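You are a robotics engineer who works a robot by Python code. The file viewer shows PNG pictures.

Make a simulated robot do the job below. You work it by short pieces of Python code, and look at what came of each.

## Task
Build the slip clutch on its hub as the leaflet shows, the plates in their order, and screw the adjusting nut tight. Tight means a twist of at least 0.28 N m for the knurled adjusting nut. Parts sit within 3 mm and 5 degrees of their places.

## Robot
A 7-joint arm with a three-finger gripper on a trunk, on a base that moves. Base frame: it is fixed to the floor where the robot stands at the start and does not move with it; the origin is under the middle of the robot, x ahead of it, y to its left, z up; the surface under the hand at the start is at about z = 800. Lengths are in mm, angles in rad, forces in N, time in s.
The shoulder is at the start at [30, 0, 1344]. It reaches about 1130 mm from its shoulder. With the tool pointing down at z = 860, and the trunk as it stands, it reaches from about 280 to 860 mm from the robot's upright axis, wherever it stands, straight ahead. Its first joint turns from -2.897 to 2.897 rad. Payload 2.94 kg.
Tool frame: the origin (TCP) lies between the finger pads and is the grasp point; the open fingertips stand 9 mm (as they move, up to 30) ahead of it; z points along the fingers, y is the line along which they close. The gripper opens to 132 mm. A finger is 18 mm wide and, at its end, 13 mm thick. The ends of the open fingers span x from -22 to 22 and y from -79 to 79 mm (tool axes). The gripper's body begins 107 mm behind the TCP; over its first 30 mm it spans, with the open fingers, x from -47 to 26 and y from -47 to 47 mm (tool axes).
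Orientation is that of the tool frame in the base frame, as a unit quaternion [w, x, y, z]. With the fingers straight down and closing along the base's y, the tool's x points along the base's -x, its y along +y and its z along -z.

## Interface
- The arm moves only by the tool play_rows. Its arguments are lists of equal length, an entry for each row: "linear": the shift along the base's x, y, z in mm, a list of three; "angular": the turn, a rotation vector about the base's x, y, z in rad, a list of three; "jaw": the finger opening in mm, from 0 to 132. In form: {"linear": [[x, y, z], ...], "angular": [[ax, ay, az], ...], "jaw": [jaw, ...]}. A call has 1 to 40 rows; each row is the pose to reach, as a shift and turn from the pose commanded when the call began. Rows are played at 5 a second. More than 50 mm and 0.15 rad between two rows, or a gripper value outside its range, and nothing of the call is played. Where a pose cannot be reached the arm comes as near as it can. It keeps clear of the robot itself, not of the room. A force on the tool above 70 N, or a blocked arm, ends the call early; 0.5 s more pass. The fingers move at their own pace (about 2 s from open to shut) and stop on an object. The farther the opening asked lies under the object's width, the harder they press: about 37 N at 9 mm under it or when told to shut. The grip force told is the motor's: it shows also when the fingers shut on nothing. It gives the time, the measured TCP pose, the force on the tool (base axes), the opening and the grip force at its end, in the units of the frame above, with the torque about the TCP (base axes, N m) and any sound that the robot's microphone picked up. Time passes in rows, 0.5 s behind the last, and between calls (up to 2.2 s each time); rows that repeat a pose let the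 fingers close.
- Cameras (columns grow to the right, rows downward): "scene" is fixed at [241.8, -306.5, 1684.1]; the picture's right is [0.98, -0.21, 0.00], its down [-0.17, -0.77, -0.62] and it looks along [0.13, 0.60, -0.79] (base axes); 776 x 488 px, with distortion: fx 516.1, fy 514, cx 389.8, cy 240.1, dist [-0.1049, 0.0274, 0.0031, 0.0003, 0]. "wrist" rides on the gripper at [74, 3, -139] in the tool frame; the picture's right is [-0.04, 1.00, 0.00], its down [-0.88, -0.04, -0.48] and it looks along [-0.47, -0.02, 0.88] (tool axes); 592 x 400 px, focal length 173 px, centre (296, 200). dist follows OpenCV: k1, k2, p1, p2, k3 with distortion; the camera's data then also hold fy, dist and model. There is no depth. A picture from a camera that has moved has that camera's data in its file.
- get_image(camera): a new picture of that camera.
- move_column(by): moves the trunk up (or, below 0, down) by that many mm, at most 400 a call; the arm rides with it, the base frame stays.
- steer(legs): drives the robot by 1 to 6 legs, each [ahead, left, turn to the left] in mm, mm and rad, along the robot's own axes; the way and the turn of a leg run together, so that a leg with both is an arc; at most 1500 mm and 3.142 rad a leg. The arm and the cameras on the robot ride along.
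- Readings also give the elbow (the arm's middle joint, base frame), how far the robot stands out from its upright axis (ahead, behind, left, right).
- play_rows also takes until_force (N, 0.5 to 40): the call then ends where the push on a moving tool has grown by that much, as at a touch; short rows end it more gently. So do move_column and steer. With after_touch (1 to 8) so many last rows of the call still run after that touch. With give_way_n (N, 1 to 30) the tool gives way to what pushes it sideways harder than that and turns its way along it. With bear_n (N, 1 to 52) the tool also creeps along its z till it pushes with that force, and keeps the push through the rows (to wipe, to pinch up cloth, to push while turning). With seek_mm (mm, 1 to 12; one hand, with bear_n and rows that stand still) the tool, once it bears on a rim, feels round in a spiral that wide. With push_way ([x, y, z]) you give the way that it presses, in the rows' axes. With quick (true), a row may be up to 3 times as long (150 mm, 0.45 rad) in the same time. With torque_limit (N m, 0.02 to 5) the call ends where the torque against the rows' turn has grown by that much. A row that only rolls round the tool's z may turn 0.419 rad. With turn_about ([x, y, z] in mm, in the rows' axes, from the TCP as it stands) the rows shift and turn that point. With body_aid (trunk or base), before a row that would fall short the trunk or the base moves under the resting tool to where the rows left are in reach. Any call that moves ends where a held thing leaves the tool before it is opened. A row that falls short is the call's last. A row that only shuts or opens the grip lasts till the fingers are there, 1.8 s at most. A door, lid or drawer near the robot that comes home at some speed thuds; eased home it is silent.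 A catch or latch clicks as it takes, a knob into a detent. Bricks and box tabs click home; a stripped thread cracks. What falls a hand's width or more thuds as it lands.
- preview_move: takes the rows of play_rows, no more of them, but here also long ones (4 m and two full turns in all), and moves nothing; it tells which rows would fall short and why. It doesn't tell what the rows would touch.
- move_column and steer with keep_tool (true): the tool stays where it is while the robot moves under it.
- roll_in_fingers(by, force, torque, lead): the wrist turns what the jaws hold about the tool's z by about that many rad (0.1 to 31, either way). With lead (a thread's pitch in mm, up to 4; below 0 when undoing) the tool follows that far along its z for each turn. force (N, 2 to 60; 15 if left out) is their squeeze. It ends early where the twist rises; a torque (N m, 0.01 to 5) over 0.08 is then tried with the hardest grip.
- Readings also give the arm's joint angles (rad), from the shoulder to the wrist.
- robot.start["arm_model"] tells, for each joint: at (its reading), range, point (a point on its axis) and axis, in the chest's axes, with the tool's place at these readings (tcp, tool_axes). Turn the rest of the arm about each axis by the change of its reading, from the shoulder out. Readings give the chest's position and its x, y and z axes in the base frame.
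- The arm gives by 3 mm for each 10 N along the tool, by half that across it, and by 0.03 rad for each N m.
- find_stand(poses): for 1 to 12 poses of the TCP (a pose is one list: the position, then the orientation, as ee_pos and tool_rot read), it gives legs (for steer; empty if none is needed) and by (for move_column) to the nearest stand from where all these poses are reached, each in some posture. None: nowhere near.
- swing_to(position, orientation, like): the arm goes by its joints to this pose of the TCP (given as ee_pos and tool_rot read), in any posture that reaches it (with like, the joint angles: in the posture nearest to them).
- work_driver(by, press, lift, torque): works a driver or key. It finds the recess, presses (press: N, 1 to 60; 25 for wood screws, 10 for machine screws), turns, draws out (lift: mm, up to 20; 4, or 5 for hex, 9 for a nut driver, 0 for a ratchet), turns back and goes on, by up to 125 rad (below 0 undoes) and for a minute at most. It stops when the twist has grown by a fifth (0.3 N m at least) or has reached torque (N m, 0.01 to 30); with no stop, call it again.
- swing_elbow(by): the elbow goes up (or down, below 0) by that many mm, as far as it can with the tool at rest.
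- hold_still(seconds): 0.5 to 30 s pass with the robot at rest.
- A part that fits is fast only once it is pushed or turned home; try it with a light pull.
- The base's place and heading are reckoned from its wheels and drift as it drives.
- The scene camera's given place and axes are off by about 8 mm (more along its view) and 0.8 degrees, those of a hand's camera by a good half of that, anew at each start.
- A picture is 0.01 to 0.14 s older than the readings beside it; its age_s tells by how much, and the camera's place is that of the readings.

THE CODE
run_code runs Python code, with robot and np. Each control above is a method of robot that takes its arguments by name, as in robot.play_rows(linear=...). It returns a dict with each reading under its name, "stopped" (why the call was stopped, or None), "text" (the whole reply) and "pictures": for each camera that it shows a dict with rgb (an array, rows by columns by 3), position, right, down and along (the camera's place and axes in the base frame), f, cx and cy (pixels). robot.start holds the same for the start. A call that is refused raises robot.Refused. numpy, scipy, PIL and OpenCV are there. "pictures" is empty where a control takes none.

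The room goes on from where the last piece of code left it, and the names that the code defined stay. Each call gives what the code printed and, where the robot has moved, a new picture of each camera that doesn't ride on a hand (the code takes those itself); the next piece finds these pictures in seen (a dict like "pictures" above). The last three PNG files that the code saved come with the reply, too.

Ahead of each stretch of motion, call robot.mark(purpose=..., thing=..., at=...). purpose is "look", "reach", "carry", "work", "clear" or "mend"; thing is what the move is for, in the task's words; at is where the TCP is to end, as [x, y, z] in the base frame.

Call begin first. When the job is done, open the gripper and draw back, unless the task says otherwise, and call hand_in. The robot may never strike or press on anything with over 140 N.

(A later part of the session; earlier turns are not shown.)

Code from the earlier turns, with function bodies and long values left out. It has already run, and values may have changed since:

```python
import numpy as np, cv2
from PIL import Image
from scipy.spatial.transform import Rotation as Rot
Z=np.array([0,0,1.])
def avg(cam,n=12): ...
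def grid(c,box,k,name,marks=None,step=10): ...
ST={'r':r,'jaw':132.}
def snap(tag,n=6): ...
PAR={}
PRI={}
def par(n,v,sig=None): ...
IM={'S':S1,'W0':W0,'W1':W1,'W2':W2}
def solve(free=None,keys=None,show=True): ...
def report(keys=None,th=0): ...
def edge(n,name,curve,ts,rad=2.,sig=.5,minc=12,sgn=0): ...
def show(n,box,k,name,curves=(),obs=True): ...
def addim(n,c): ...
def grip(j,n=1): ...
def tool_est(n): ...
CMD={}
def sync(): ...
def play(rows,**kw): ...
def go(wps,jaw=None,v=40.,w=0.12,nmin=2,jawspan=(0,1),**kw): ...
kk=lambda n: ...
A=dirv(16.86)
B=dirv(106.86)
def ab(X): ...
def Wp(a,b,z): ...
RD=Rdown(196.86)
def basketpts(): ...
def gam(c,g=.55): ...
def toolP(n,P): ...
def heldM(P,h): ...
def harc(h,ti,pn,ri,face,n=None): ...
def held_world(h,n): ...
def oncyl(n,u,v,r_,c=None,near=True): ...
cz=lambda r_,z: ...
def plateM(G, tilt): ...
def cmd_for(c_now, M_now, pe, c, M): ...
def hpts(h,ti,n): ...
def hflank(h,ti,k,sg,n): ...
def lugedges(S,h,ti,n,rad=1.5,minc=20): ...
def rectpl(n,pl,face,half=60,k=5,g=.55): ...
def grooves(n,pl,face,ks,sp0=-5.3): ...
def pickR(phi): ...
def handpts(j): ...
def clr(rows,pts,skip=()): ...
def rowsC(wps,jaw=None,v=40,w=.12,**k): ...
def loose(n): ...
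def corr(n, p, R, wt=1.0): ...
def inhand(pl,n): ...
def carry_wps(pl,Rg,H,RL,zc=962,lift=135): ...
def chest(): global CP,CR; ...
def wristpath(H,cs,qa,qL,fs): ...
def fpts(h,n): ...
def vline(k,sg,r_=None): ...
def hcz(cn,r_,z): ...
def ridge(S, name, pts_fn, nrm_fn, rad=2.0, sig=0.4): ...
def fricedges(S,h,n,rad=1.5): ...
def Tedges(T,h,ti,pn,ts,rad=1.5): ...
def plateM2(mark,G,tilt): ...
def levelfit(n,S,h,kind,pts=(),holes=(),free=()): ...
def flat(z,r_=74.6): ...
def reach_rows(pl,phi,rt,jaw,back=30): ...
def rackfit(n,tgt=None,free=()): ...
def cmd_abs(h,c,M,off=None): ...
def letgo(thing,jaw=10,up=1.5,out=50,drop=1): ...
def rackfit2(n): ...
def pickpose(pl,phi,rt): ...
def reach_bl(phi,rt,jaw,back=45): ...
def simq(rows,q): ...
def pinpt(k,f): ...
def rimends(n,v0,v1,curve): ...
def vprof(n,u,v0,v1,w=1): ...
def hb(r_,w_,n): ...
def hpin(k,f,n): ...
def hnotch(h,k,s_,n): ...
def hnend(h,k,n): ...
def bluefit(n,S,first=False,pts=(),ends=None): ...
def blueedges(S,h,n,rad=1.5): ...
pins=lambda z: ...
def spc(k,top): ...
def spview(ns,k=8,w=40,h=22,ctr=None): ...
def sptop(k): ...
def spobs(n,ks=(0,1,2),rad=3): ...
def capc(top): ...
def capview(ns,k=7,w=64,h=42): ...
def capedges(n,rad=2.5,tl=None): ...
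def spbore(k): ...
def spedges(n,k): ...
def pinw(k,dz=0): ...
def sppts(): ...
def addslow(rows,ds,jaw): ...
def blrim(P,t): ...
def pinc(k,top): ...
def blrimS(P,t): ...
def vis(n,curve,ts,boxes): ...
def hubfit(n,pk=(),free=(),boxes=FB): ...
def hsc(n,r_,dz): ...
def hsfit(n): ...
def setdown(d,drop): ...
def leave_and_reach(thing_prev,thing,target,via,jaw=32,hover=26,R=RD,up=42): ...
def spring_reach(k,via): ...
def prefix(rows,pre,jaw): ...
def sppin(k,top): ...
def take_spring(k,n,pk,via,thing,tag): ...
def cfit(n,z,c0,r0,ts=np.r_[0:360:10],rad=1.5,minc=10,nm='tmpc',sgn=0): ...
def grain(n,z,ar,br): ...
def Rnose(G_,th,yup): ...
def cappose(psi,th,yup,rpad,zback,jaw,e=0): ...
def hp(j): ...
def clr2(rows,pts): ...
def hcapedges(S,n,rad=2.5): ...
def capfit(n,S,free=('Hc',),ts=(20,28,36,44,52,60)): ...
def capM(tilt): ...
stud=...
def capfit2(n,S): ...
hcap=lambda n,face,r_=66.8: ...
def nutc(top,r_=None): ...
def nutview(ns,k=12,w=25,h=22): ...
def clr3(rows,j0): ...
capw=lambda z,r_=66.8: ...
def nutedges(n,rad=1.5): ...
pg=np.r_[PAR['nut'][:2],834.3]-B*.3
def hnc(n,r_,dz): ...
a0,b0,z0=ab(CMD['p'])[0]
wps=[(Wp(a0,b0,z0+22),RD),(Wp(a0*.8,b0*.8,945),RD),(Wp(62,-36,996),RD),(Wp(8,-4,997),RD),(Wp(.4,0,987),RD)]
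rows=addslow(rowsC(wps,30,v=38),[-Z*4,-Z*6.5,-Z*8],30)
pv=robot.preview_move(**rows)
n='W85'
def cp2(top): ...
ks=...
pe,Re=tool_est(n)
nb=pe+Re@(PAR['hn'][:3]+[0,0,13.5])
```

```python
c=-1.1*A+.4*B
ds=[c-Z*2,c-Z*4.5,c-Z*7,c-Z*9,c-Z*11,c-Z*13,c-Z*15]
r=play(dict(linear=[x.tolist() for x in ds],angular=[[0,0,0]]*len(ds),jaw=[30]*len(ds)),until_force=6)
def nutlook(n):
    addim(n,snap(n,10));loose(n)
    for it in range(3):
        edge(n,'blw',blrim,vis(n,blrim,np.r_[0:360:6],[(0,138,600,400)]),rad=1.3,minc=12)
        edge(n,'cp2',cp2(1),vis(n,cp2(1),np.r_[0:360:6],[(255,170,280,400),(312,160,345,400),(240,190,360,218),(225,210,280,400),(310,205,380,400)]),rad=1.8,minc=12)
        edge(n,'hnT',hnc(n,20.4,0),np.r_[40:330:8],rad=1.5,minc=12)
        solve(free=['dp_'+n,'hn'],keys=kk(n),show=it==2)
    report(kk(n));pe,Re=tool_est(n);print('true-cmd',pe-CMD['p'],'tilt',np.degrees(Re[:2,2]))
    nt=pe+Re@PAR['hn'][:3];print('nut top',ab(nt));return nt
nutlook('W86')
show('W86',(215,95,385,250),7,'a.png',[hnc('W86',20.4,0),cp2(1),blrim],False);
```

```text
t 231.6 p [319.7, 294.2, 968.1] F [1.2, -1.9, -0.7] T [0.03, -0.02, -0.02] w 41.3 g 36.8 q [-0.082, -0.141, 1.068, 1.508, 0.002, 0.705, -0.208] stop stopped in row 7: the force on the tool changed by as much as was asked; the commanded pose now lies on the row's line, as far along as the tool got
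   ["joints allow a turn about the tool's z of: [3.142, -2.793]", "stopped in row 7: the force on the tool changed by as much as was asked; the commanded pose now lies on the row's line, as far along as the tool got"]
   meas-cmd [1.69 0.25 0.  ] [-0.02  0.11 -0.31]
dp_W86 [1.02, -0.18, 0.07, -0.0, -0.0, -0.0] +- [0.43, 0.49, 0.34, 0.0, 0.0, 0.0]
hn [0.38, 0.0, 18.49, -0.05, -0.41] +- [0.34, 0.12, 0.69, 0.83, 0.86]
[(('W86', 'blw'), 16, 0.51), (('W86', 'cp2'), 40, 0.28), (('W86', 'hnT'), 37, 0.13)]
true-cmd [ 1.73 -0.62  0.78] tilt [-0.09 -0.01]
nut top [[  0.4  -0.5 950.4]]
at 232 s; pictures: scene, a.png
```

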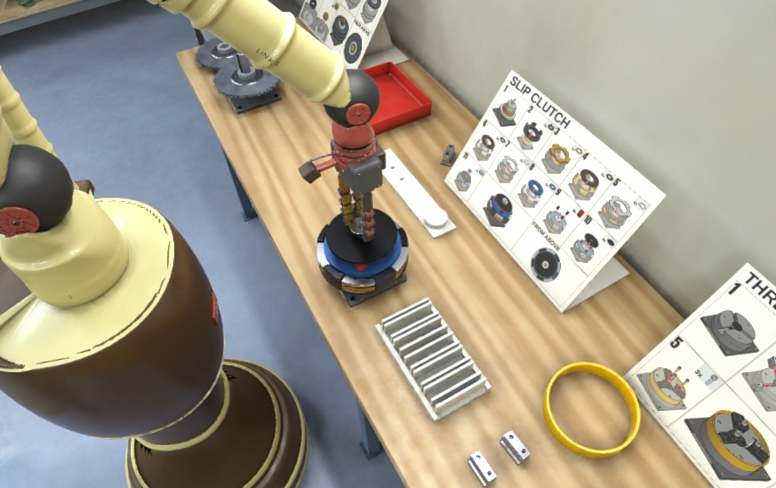

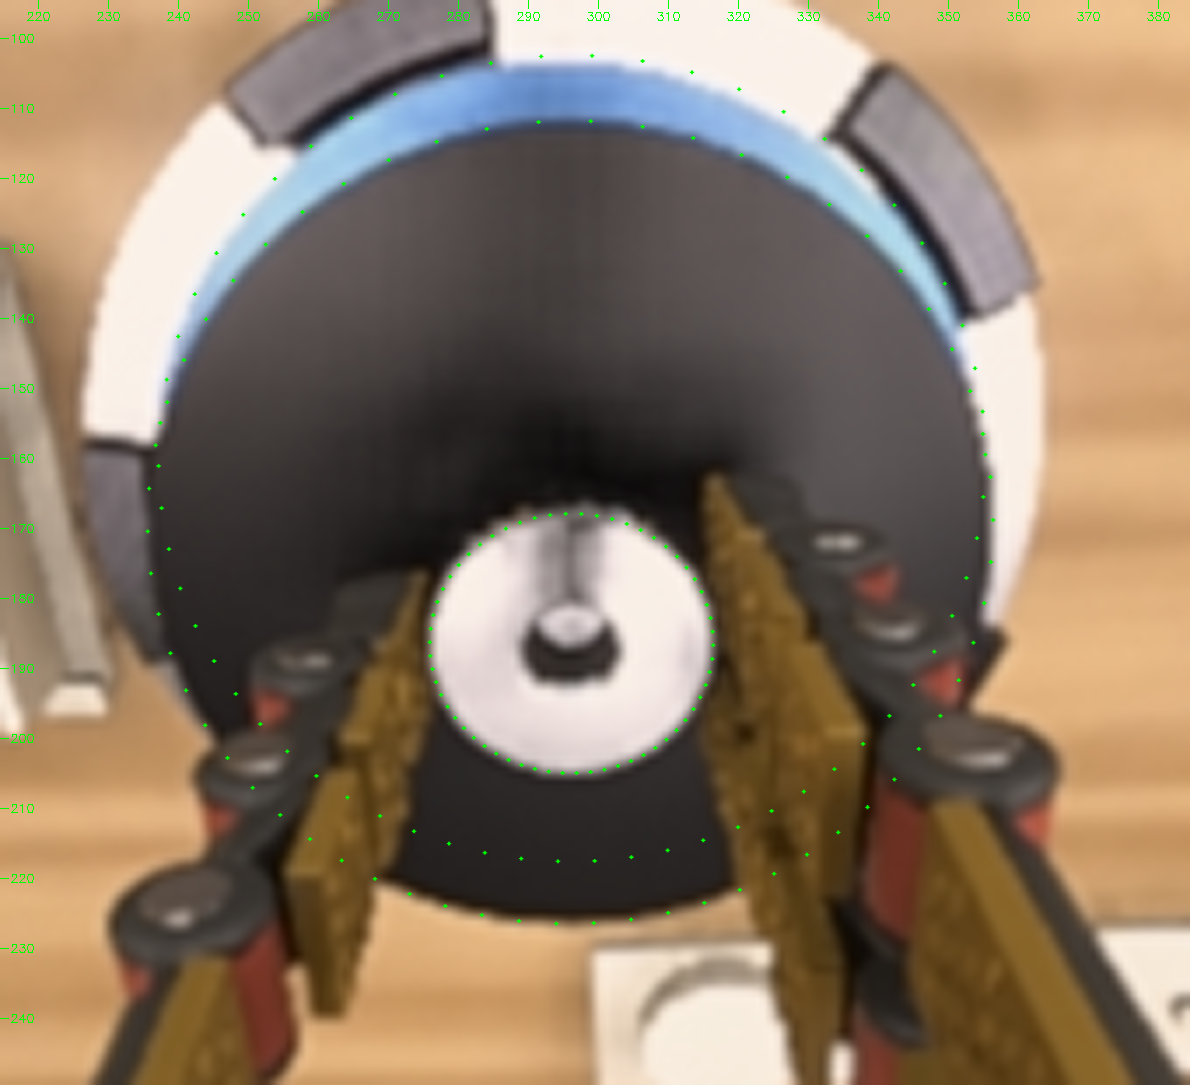

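```python
robot.mark(purpose='work',thing='knurled adjusting nut',at=(CMD['p']-Z*15).tolist())
zt=CMD['R'][:,2];angs=np.array([.15,.42,.78,1.16,1.54,1.92,2.3,2.62,2.85])
r=play(dict(linear=[[0,0,0]]*len(angs),angular=[(zt*a).tolist() for a in angs],jaw=[30]*len(angs)),bear_n=5,torque_limit=.2)
print(r['text'])
addim('S47',avg('scene',8));addim('W87',snap('W87',10));loose('W87')
a=show('W87',(215,95,385,250),6,None,[hnc('W87',20.4,0),cp2(1),blrim],False)
b=show('S47',(325,175,400,268),10,None,[cp2(1),stud],False)
Image.fromarray(np.hstack([a,b])).save('a.png')
```

```text
t 234.0 p [317.4, 293.6, 969.0] F [-5.1, -2.2, 2.4] T [-0.06, 0.06, 0.09] w 41.3 g 37.3 q [-0.084, -0.11, 1.023, 1.538, -0.007, 0.695, 2.649] stop None
   ["joints allow a turn about the tool's z of: [0.349, -5.585]"]
   meas-cmd [0. 0. 0.] [0. 0. 0.]
clock: 234.0
ee_pos: [317.4, 293.6, 969.0]
tool_rot: [0.003, 0.958, 0.288, -0.004]
contact_force: [-5.1, -2.2, 2.4]
wrist_torque: [-0.06, 0.06, 0.09]
gripper_width: 41.3
grip_force: 37.3
joint angles: [-0.084, -0.11, 1.023, 1.538, -0.007, 0.695, 2.649]
elbow: [22.4, 270.6, 1531.5]
joints allow a turn about the tool's z of: [0.349, -5.585]
trunk travel left (down, up): [-268.0, 272.0]
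robot x, y, heading: [-187.9, 254.0, -0.002]
stands out: [591.0, 271.0, 296.0, 270.0]
chest position: [-180.4, 254.4, 1203.8]
chest axes: [[1.0, 0.0016, -0.0027], [-0.0016, 1.0, -0.001], [0.0027, 0.001, 1.0]]
at 234 s; pictures: scene, a.png
```

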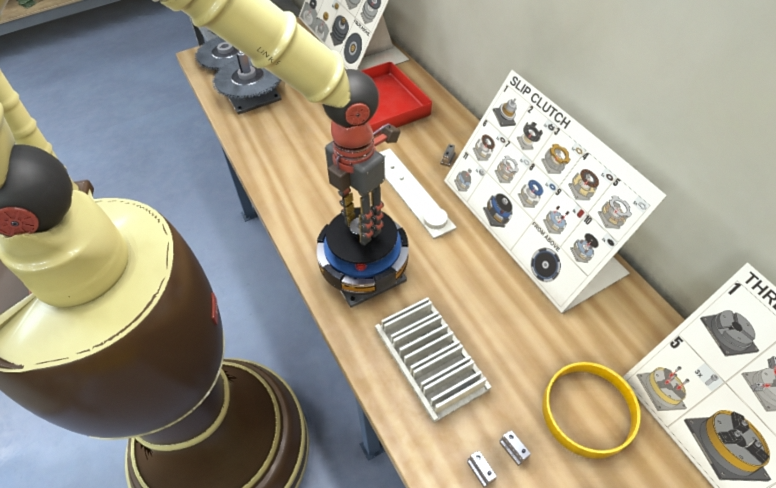

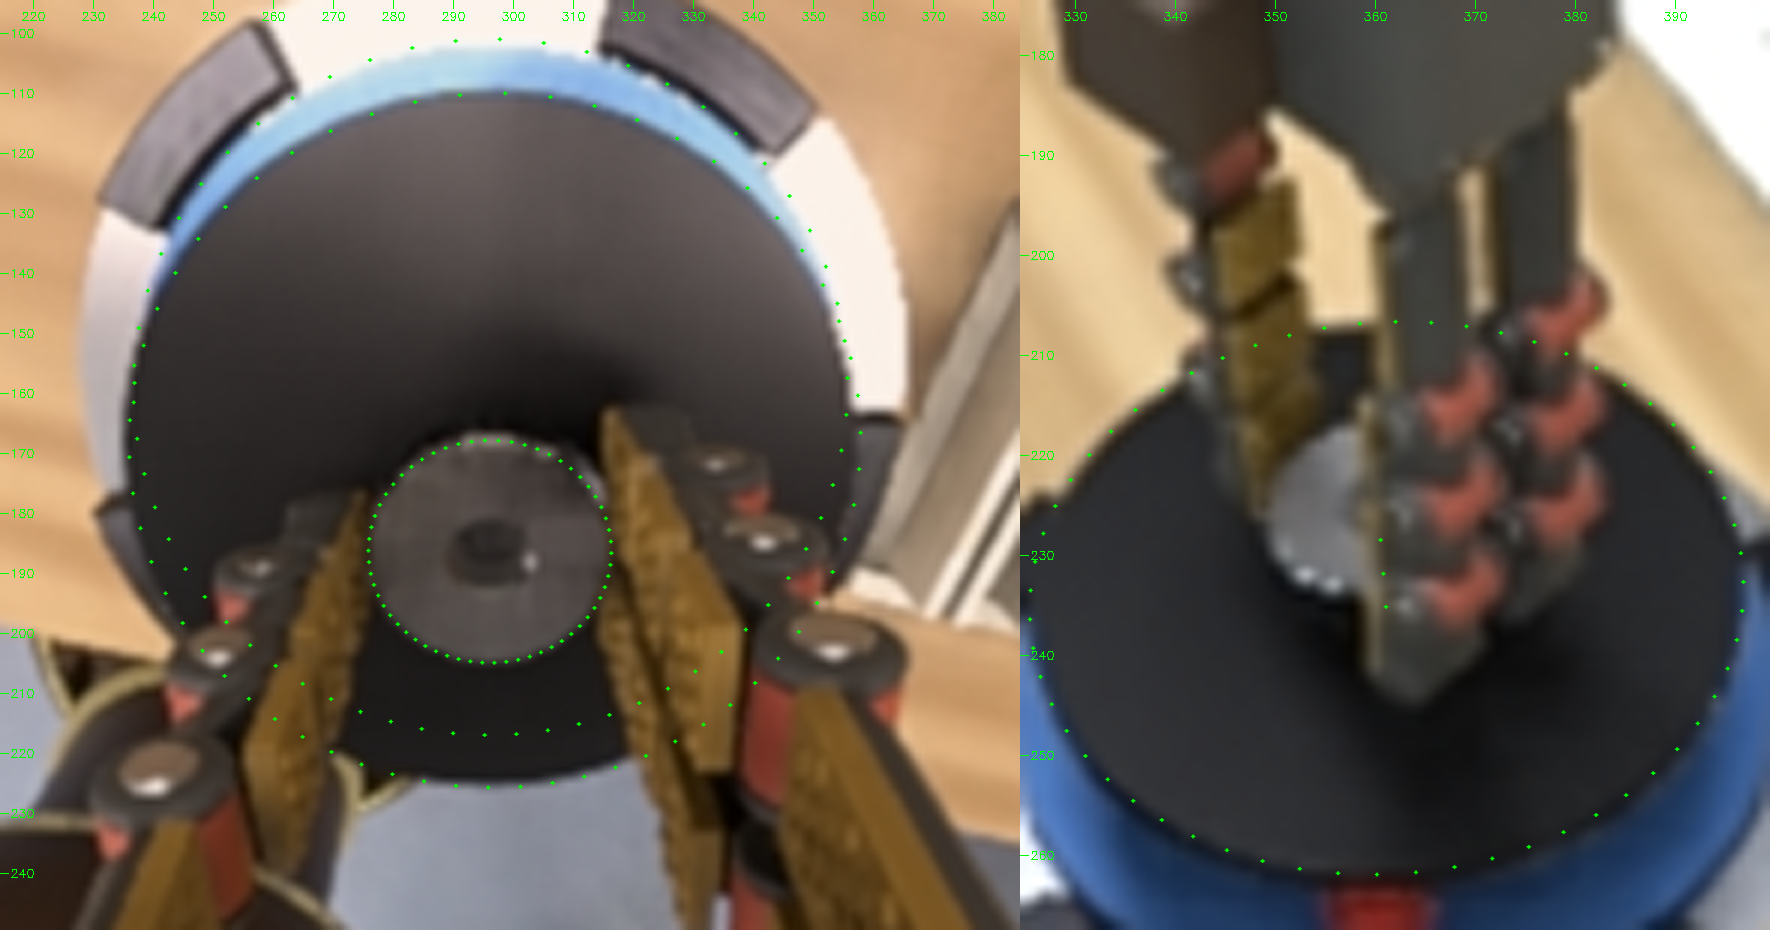

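```python
def nutfit(n):
    for it in range(3):
        edge(n,'blw',blrim,vis(n,blrim,np.r_[0:360:6],[(0,132,600,400)]),rad=1.6,minc=12)
        edge(n,'cp2',cp2(1),vis(n,cp2(1),np.r_[0:360:6],[(255,170,280,400),(312,160,345,400),(240,190,360,218),(225,210,280,400),(310,205,380,400)]),rad=1.8,minc=12)
        edge(n,'hnT',hnc(n,20.4,0),np.r_[40:330:8],rad=1.5,minc=8)
        solve(free=['dp_'+n,'hn'],keys=kk(n),show=it==2)
    report(kk(n));pe,Re=tool_est(n);print('tool',ab(pe),'tilt',np.degrees(Re[:2,2]))
    nt=pe+Re@PAR['hn'][:3];print('nut top',ab(nt));return nt
nutfit('W87');nutfit('W86')
Image.fromarray(np.hstack([grid(gam(IM[n],.7),(280,172,312,202),26,None) for n in('W86','W87')])).save('a.png')
```

```text
dp_W87 [-0.21, -0.94, 0.07, 0.0, -0.0, 0.0] +- [0.45, 0.47, 0.35, 0.0, 0.0, 0.0]
hn [0.07, -0.12, 19.14, -0.08, -0.42] +- [0.4, 0.14, 0.76, 0.86, 0.89]
[(('W87', 'blw'), 13, 0.78), (('W87', 'cp2'), 39, 0.27), (('W87', 'hnT'), 35, 0.44)]
tool [[ -1.8  -0.6 967.7]] tilt [-0.24 -0.37]
nut top [[ -1.9  -0.6 948.6]]
dp_W86 [1.06, -0.18, 0.09, -0.0, -0.0, -0.0] +- [0.43, 0.49, 0.34, 0.0, 0.0, 0.0]
hn [0.38, 0.0, 18.49, -0.05, -0.41] +- [0.34, 0.12, 0.69, 0.83, 0.86]
[(('W86', 'blw'), 17, 0.73), (('W86', 'cp2'), 40, 0.29), (('W86', 'hnT'), 37, 0.13)]
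tool [[  0.8  -0.5 968.9]] tilt [-0.12 -0.01]
nut top [[  0.4  -0.5 950.4]]
at 234 s; pictures: a.png
```

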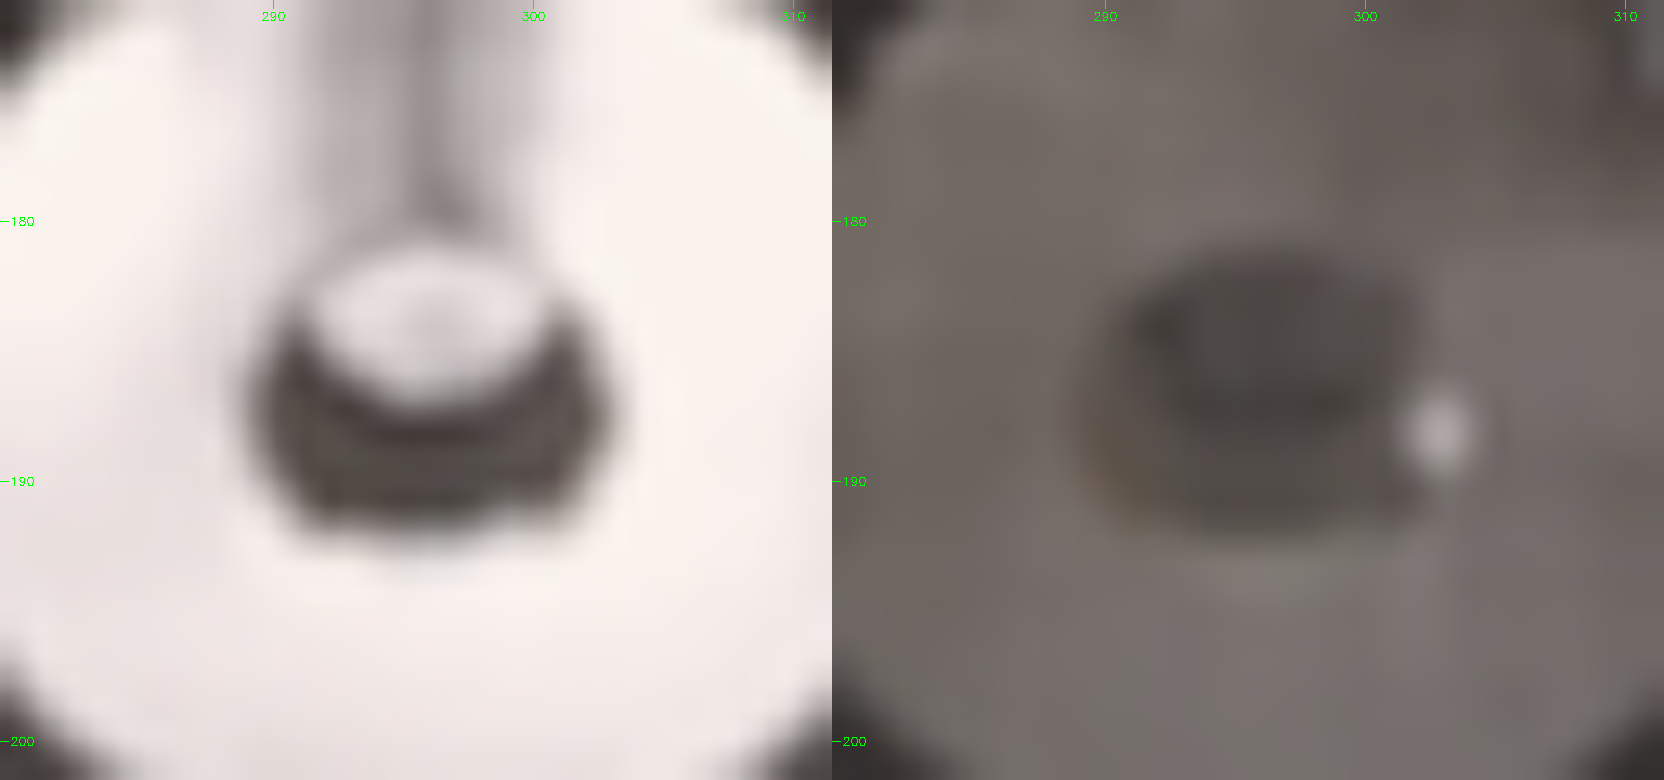

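```python
r=robot.roll_in_fingers(by=18.8,force=15,lead=1.75,torque=.4);ST['r']=r;sync();print(r['text'])
addim('S48',avg('scene',8));addim('W88',snap('W88',10));loose('W88')
a=show('W88',(215,95,385,250),6,None,[hnc('W88',20.4,0),cp2(1),blrim],False)
b=show('S48',(325,175,400,268),10,None,[cp2(1),stud],False)
Image.fromarray(np.hstack([a,b])).save('a.png')
```

```text
clock: 294.5
ee_pos: [317.8, 294.7, 964.1]
tool_rot: [0.001, 0.96, 0.279, 0.003]
contact_force: [-0.4, 0.1, -0.6]
mean force: [0.45, 0.35, -0.39]
wrist_torque: [0.01, -0.04, 0.02]
gripper_width: 61.4
grip_force: 0.1
joint angles: [-0.084, 0.044, 0.764, 1.73, -0.002, 0.595, 2.663]
elbow: [43.2, 270.7, 1551.6]
trunk travel left (down, up): [-268.0, 272.0]
robot x, y, heading: [-187.9, 254.0, -0.002]
stands out: [591.0, 270.0, 296.0, 270.0]
chest position: [-180.0, 253.3, 1202.8]
chest axes: [[1.0, 0.0015, -0.0039], [-0.0015, 1.0, -0.0012], [0.0039, 0.0012, 1.0]]
fingers rolled: 15.708
strokes: 6
at 295 s; pictures: scene, a.png
```

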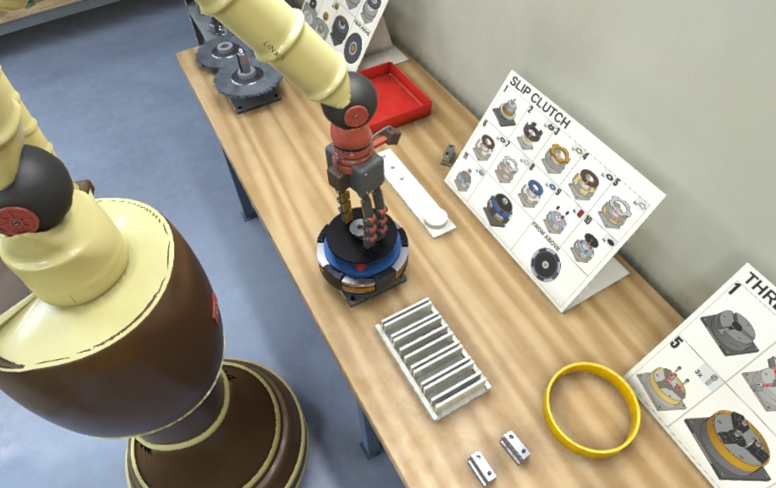

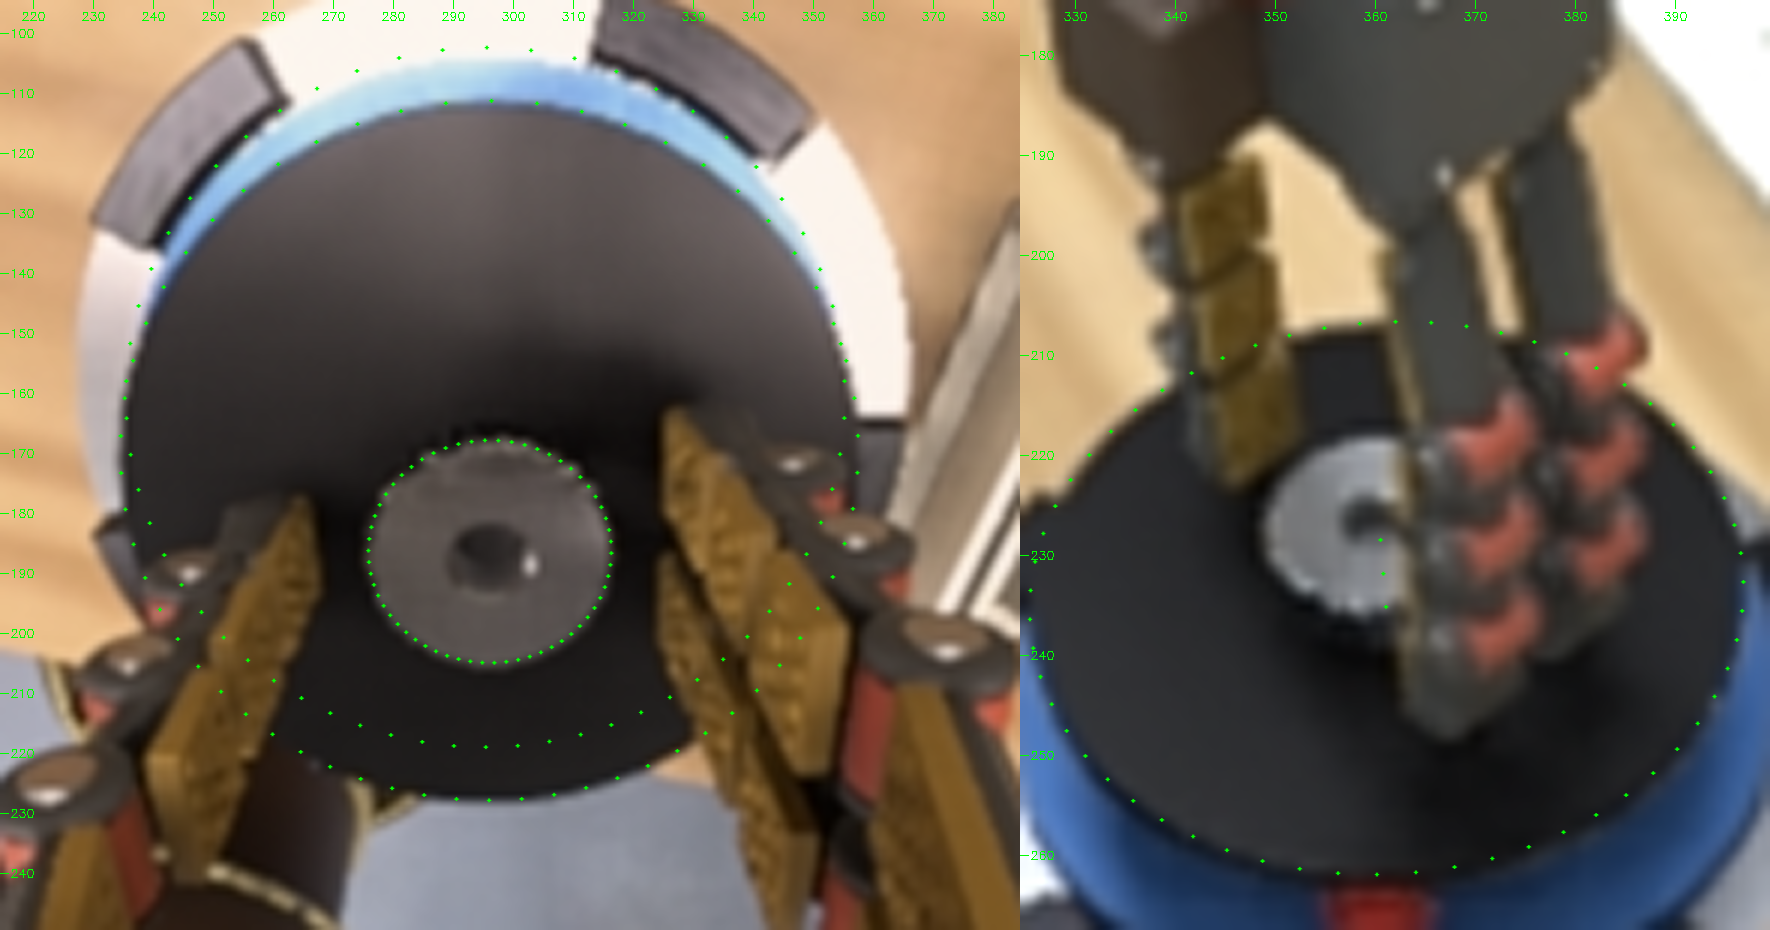

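```python
par('nw',[*(Wp(-.3,-.2,0)[:2]),946.,20.7],[.3,.3,10,.5])
def nwc(r_=None,dz=0): return lambda P,t:np.stack([P['nw'][0]+(r_ or P['nw'][3])*np.cos(np.radians(t)),P['nw'][1]+(r_ or P['nw'][3])*np.sin(np.radians(t)),0*t+P['nw'][2]+dz],1)
def nutz(S,ts,z0):
    PAR['nw'][2]=z0
    for it in range(3):
        edge(S,'nw',nwc(),ts,rad=1.5,minc=15);solve(free=['nw'],keys=[(S,'nw')],show=it==2)
    report([(S,'nw')]);return PAR['nw'][2]
nutz('S47',np.r_[130:250:8],949);a=show('S47',(340,205,380,245),22,None,[nwc()],True)
nutz('S48',np.r_[70:260:8],945);b=show('S48',(340,205,380,245),22,None,[nwc(),nwc(7.5)],True)
Image.fromarray(np.hstack([a,b])).save('a.png')
nutfit('W88')
Image.fromarray(np.hstack([grid(gam(IM[n],.7),(280,172,312,202),26,None) for n in('W87','W88')])).save('b.png')
```

```text
nw [318.61, 293.49, 947.53, 20.53] +- [0.27, 0.3, 0.73, 0.3]
[(('S47', 'nw'), 15, 0.2)]
nw [318.56, 293.49, 944.59, 20.93] +- [0.26, 0.3, 0.53, 0.25]
[(('S48', 'nw'), 24, 0.12)]
dp_W88 [-0.33, -0.21, -0.28, 0.0, -0.0, -0.0] +- [0.44, 0.47, 0.35, 0.0, 0.0, 0.0]
hn [0.39, 0.08, 17.17, 0.36, -0.45] +- [0.37, 0.12, 0.71, 0.85, 0.88]
[(('W88', 'blw'), 12, 0.77), (('W88', 'cp2'), 37, 0.22), (('W88', 'hnT'), 37, 0.33)]
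tool [[ -0.8  -0.4 964.8]] tilt [ 0.36 -0.02]
nut top [[ -0.3  -0.4 947.6]]
at 295 s; pictures: a.png, b.png
```

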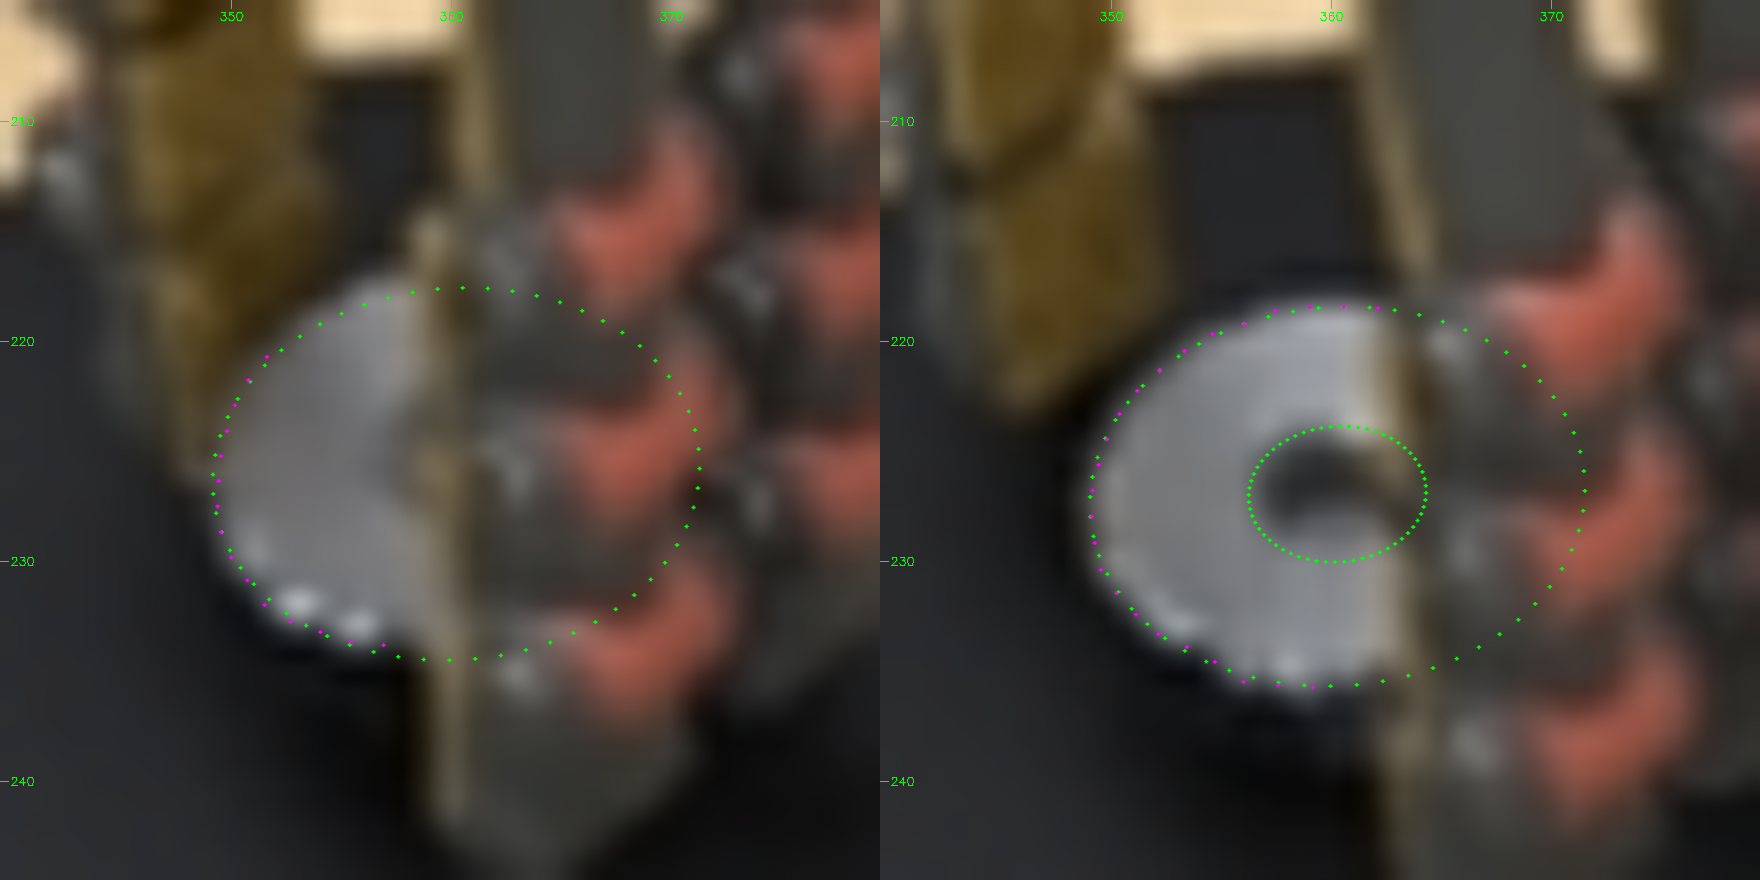

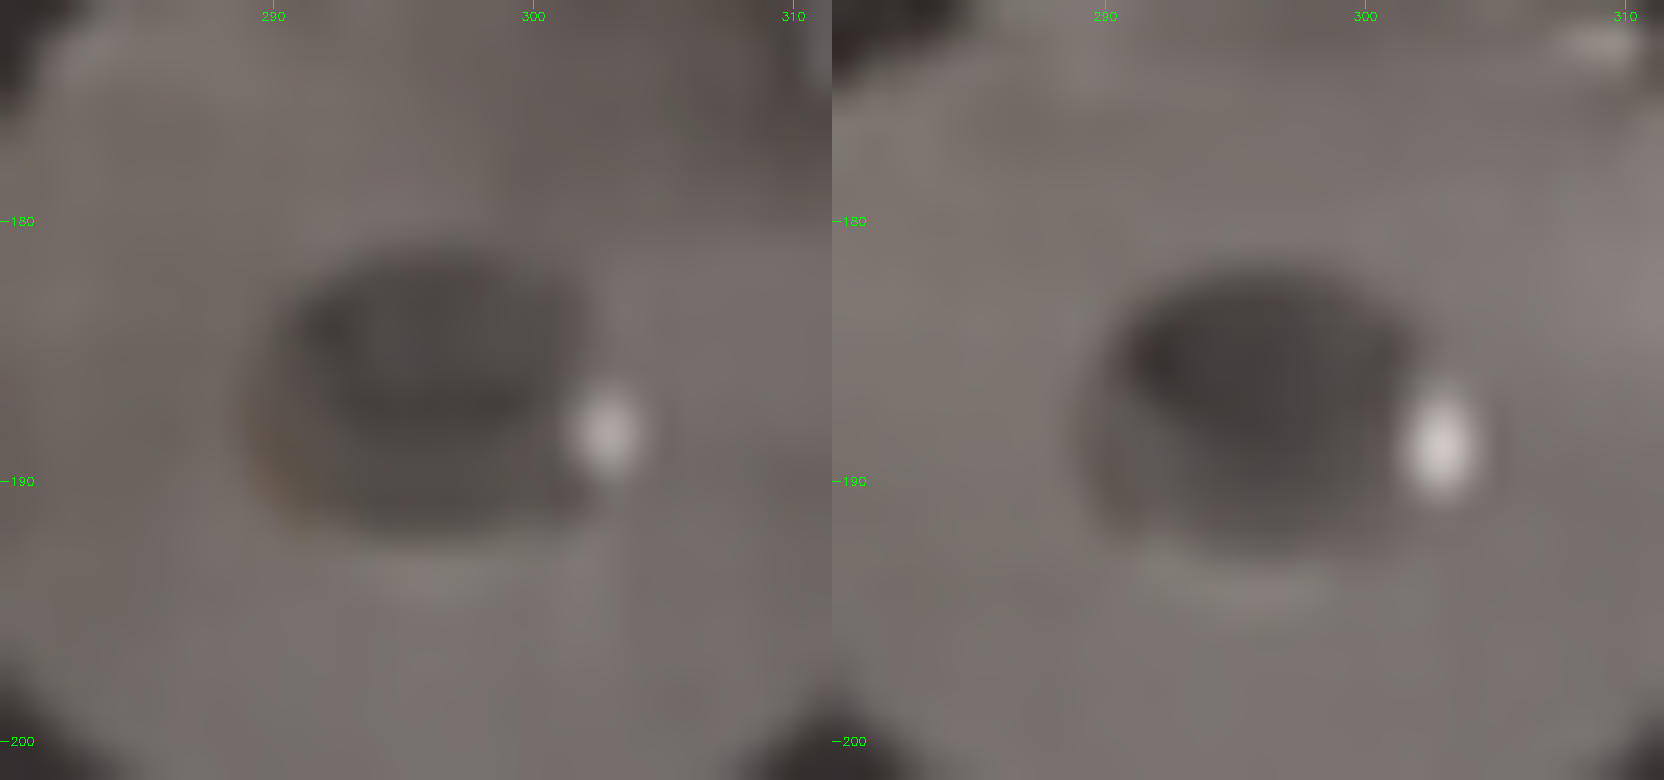

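```python
def turn(ang,jaw,dz=0,**kw):
    n_=int(np.ceil((abs(ang)-1.0)/.405))+4;inc=np.r_[.19,.34,np.full(n_-4,(abs(ang)-1.0)/(n_-4)),.31,.16];a=np.cumsum(inc)*np.sign(ang)
    rows=dict(linear=[[0,0,float(dz*x/ang)] for x in a],angular=[[0,0,float(-x)] for x in a],jaw=[jaw]*n_)
    r=robot.play_rows(**rows,**kw);ST['r']=r;ST['jaw']=jaw;sync()
    print('t',r['clock'],'p',r['ee_pos'],'F',r['contact_force'],'T',r['wrist_torque'],'w',r['gripper_width'],r['grip_force'],'q7',r['joint angles'][6],r['stopped'],r.get('sound',''));return r
def jawto(j):
    r=robot.play_rows(linear=[[0,0,0]],angular=[[0,0,0]],jaw=[j]);ST['r']=r;ST['jaw']=j;sync();print('   jaw',r['clock'],r['gripper_width'],r['grip_force'],r['contact_force'],r['wrist_torque']);return r
robot.mark(purpose='work',thing='knurled adjusting nut',at=Wp(0,0,957).tolist())
r=turn(-5.4,49)
r=jawto(38)
r=turn(5.5,38,-1.3,torque_limit=.12)
addim('S49',avg('scene',8));nutz('S49',np.r_[130:250:8],943.5)
show('S49',(335,200,390,250),16,'a.png',[nwc(),nwc(7.5),cp2(1)],False);
```

```text
t 298.0 p [317.6, 294.6, 964.2] F [0.2, -0.2, 0.3] T [-0.01, 0.0, 0.02] w 48.1 0.1 q7 -2.73 None 
   jaw 298.7 41.3 12.9 [0.6, 1.9, -0.2] [0.1, -0.06, 0.0]
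t 302.3 p [317.9, 293.1, 961.8] F [0.0, 0.1, -0.5] T [0.02, -0.03, 0.03] w 41.3 12.3 q7 2.761 None 
nw [318.57, 293.48, 941.18, 20.65] +- [0.27, 0.3, 0.72, 0.3]
[(('S49', 'nw'), 15, 0.08)]
at 302 s; pictures: scene, a.png
```

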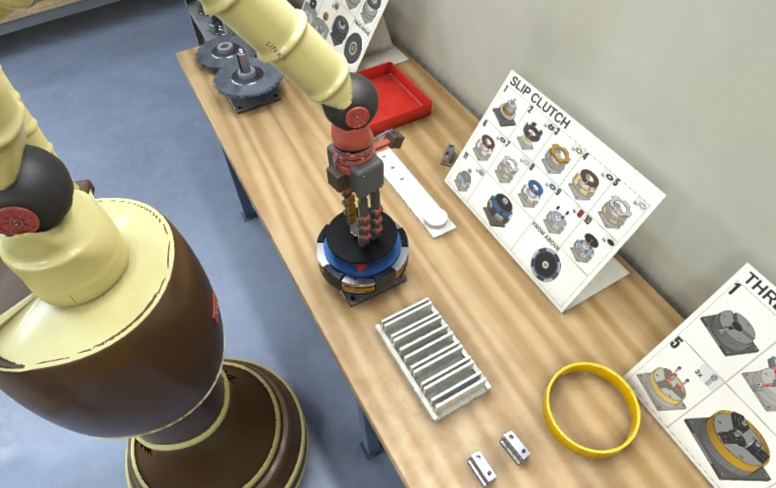

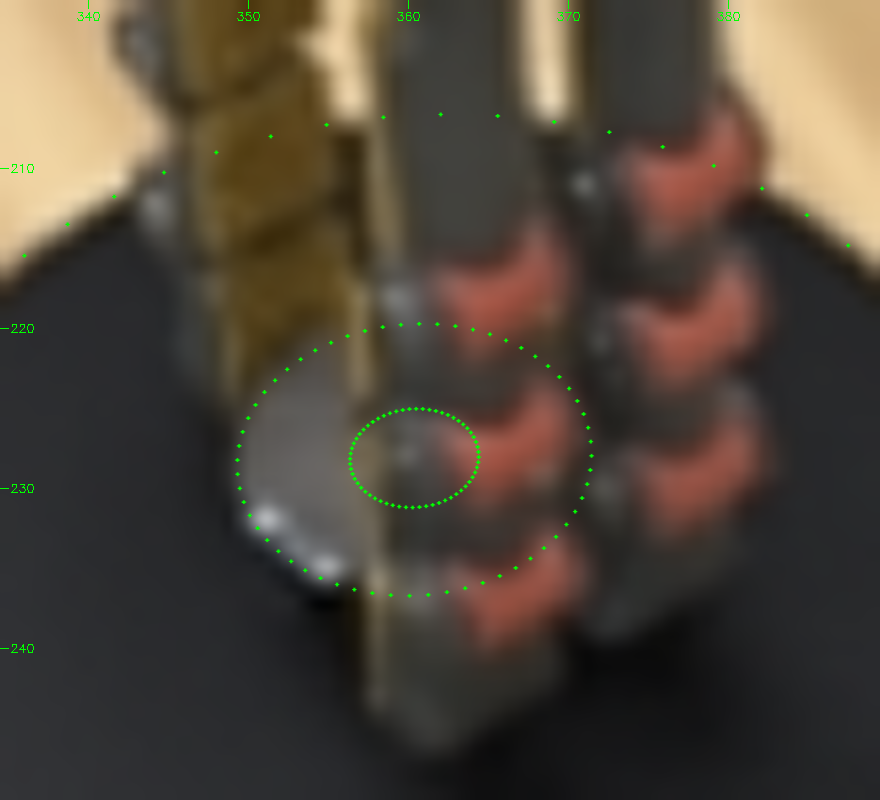

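```python
def capz(S):
    PAR['cpz']=np.array([926.]);PRI['cpz']=(np.array([924.]),np.array([10.]))
    f=lambda P,t:np.stack([P['cp2'][0]+P['cp2'][3]*np.cos(np.radians(t)),P['cp2'][1]+P['cp2'][3]*np.sin(np.radians(t)),0*t+P['cpz'][0]],1)
    for it in range(4):
        edge(S,'cpz',f,np.r_[0:45:5,115:165:5],rad=2.2,minc=15);solve(free=['cpz'],keys=[(S,'cpz')],show=False)
    return round(PAR['cpz'][0],1)
print(capz('S45'),capz('S48'),capz('S49'))
iS=50
for k in range(2):
    jawto(49);turn(-5.5,49);jawto(38)
    r=turn(5.5,38,-1.5,torque_limit=.12)
    S='S%d'%iS;iS+=1;addim(S,avg('scene',8));print('cap top',capz(S))
    if r['stopped'] or abs(r['wrist_torque'][2])>.08 or np.linalg.norm(r['contact_force'])>10: break
    nutz(S,np.r_[130:250:8],PAR['nw'][2]-1.5)
addim('W89',snap('W89',10));loose('W89')
a=show('W89',(215,95,385,250),6,None,[hnc('W89',20.4,0),cp2(1),blrim],False)
b=show(S,(325,175,400,268),10,None,[cp2(1),nwc()],False)
Image.fromarray(np.hstack([a,b])).save('a.png')
```

```text
926.7 926.7 926.7
   jaw 303.1 49.0 0.1 [0.1, 0.3, 0.4] [-0.01, 0.02, 0.0]
t 306.9 p [316.4, 293.9, 963.0] F [0.1, 0.9, -0.6] T [-0.01, 0.01, -0.01] w 49.0 0.0 q7 -2.735 None 
   jaw 307.6 41.6 11.8 [-0.2, 0.6, 0.2] [0.07, 0.02, -0.05]
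t 309.2 p [318.7, 294.9, 963.0] F [0.3, -1.5, 0.4] T [-0.05, -0.05, -0.14] w 41.1 11.8 q7 -1.386 stopped in row 6: the torque grew by the amount asked; the commanded pose is now the measured one 
cap top 927.3
at 309 s; pictures: scene, a.png
```

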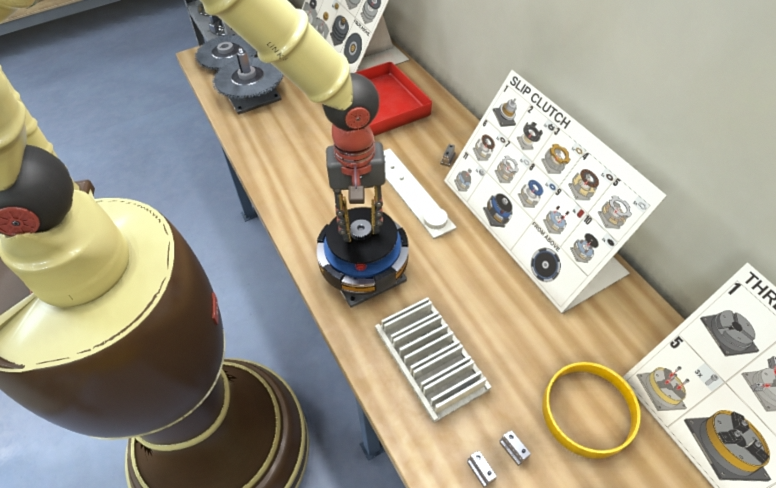

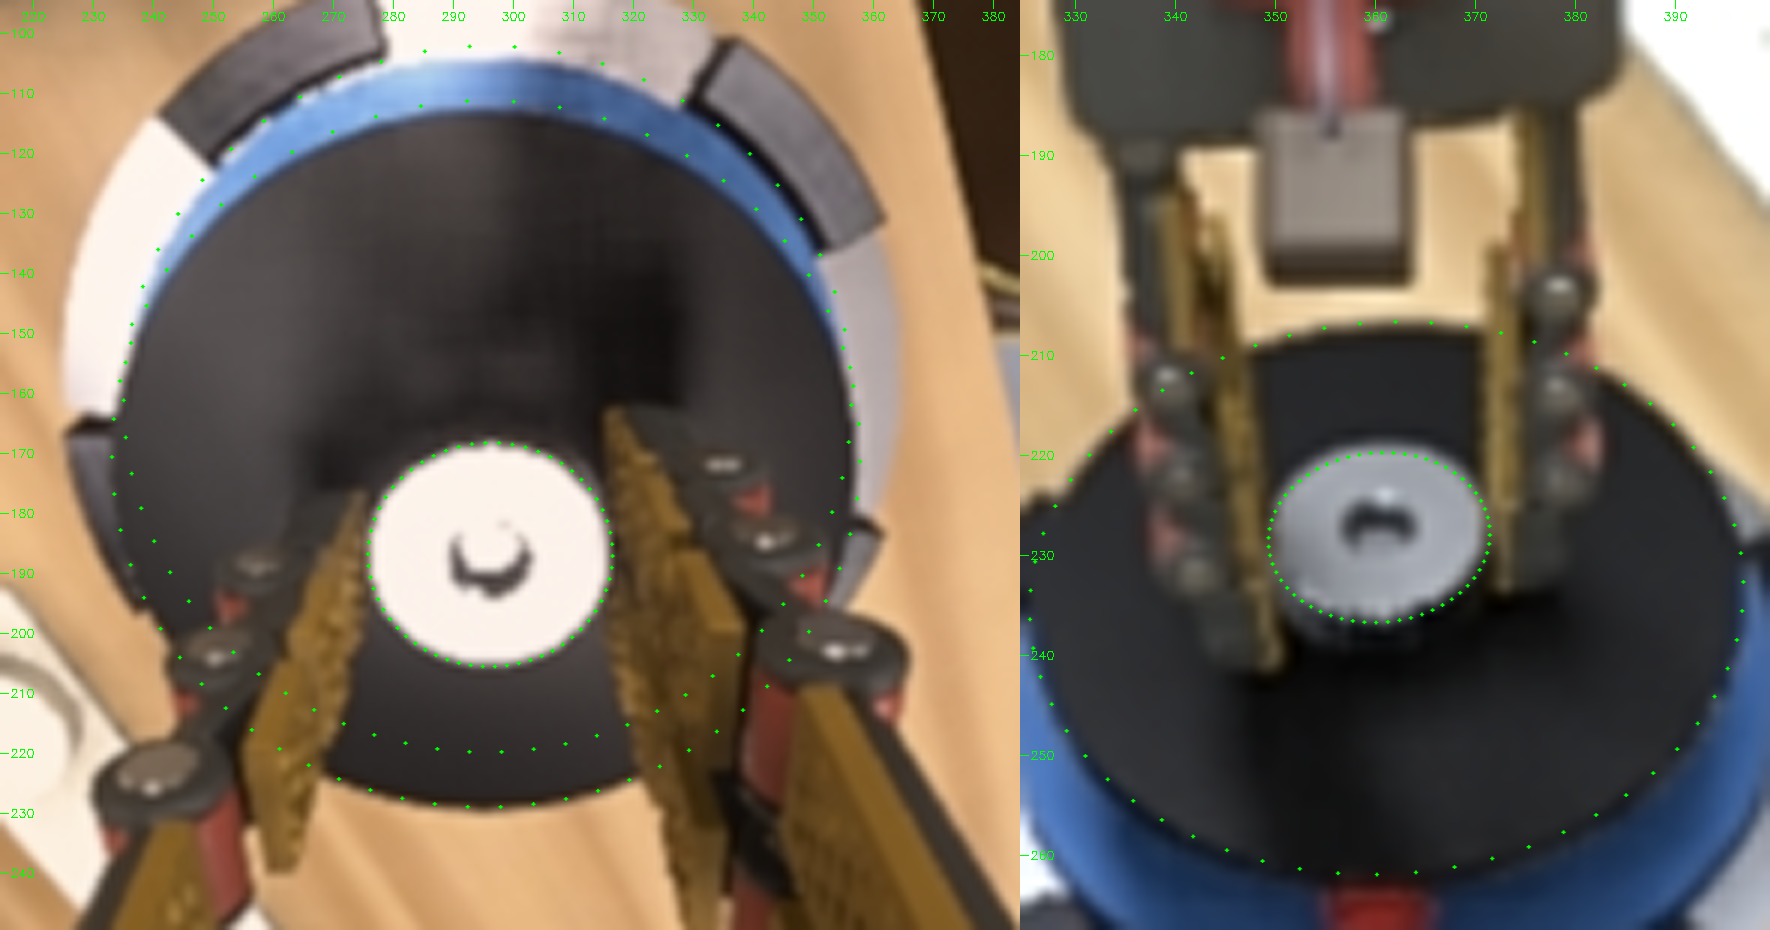

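```python
nutz('S50',np.r_[30:150:8,215:320:8],943)
addim('S51',avg('scene',16));old=IM['S51']['rgb'];IM['S51']['rgb']=(255*(old/255.)**.5).astype(np.uint8)
a=show('S51',(340,210,382,250),22,None,[nwc()(PAR,np.arange(0,360,15.)),nwc(None,926.7-PAR['nw'][2])(PAR,np.arange(180,350,15.))],False);IM['S51']['rgb']=old
# the nut's height as it lay on the bench, and in the hand before it went on
old=IM['S44']['rgb'];b=show('S44',(445,250,487,290),22,None,[nutc(1)(PAR,np.arange(0,360,15.))]+[nutc(1)(PAR,np.arange(190,330,20.))-Z*h for h in(12,16)],False)
Image.fromarray(np.hstack([a,b])).save('a.png')
nutfit('W89');print(ST['r']['text'])
```

```text
nw [318.46, 293.5, 942.9, 20.74] +- [0.24, 0.3, 0.48, 0.2]
[(('S50', 'nw'), 29, 0.2)]
dp_W89 [-0.32, -0.87, 0.37, -0.0, 0.0, 0.0] +- [0.48, 0.41, 0.35, 0.0, 0.0, 0.0]
hn [-0.67, -0.08, 19.22, -0.28, 0.07] +- [0.35, 0.12, 0.7, 0.83, 0.86]
[(('W89', 'blw'), 17, 0.73), (('W89', 'cp2'), 37, 0.16), (('W89', 'hnT'), 37, 0.14)]
tool [[ -0.4  -0.3 962.7]] tilt [-0.16  0.12]
nut top [[ -0.1   0.3 943.5]]
clock: 309.2
ee_pos: [318.7, 294.9, 963.0]
tool_rot: [0.001, -0.668, 0.744, 0.002]
contact_force: [0.3, -1.5, 0.4]
wrist_torque: [-0.05, -0.05, -0.14]
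gripper_width: 41.1
grip_force: 11.8
joint angles: [-0.082, 0.084, 0.709, 1.761, 0.007, 0.585, -1.386]
elbow: [51.6, 272.2, 1556.0]
joints allow a turn about the tool's z of: [4.363, -1.571]
trunk travel left (down, up): [-268.0, 272.0]
robot x, y, heading: [-187.9, 253.9, -0.002]
stands out: [559.0, 270.0, 296.0, 270.0]
chest position: [-180.0, 253.9, 1202.6]
chest axes: [[1.0, 0.0013, -0.0041], [-0.0013, 1.0, -0.0009], [0.0041, 0.0009, 1.0]]
stopped in row 6: the torque grew by the amount asked; the commanded pose is now the measured one
at 309 s; pictures: a.png
```

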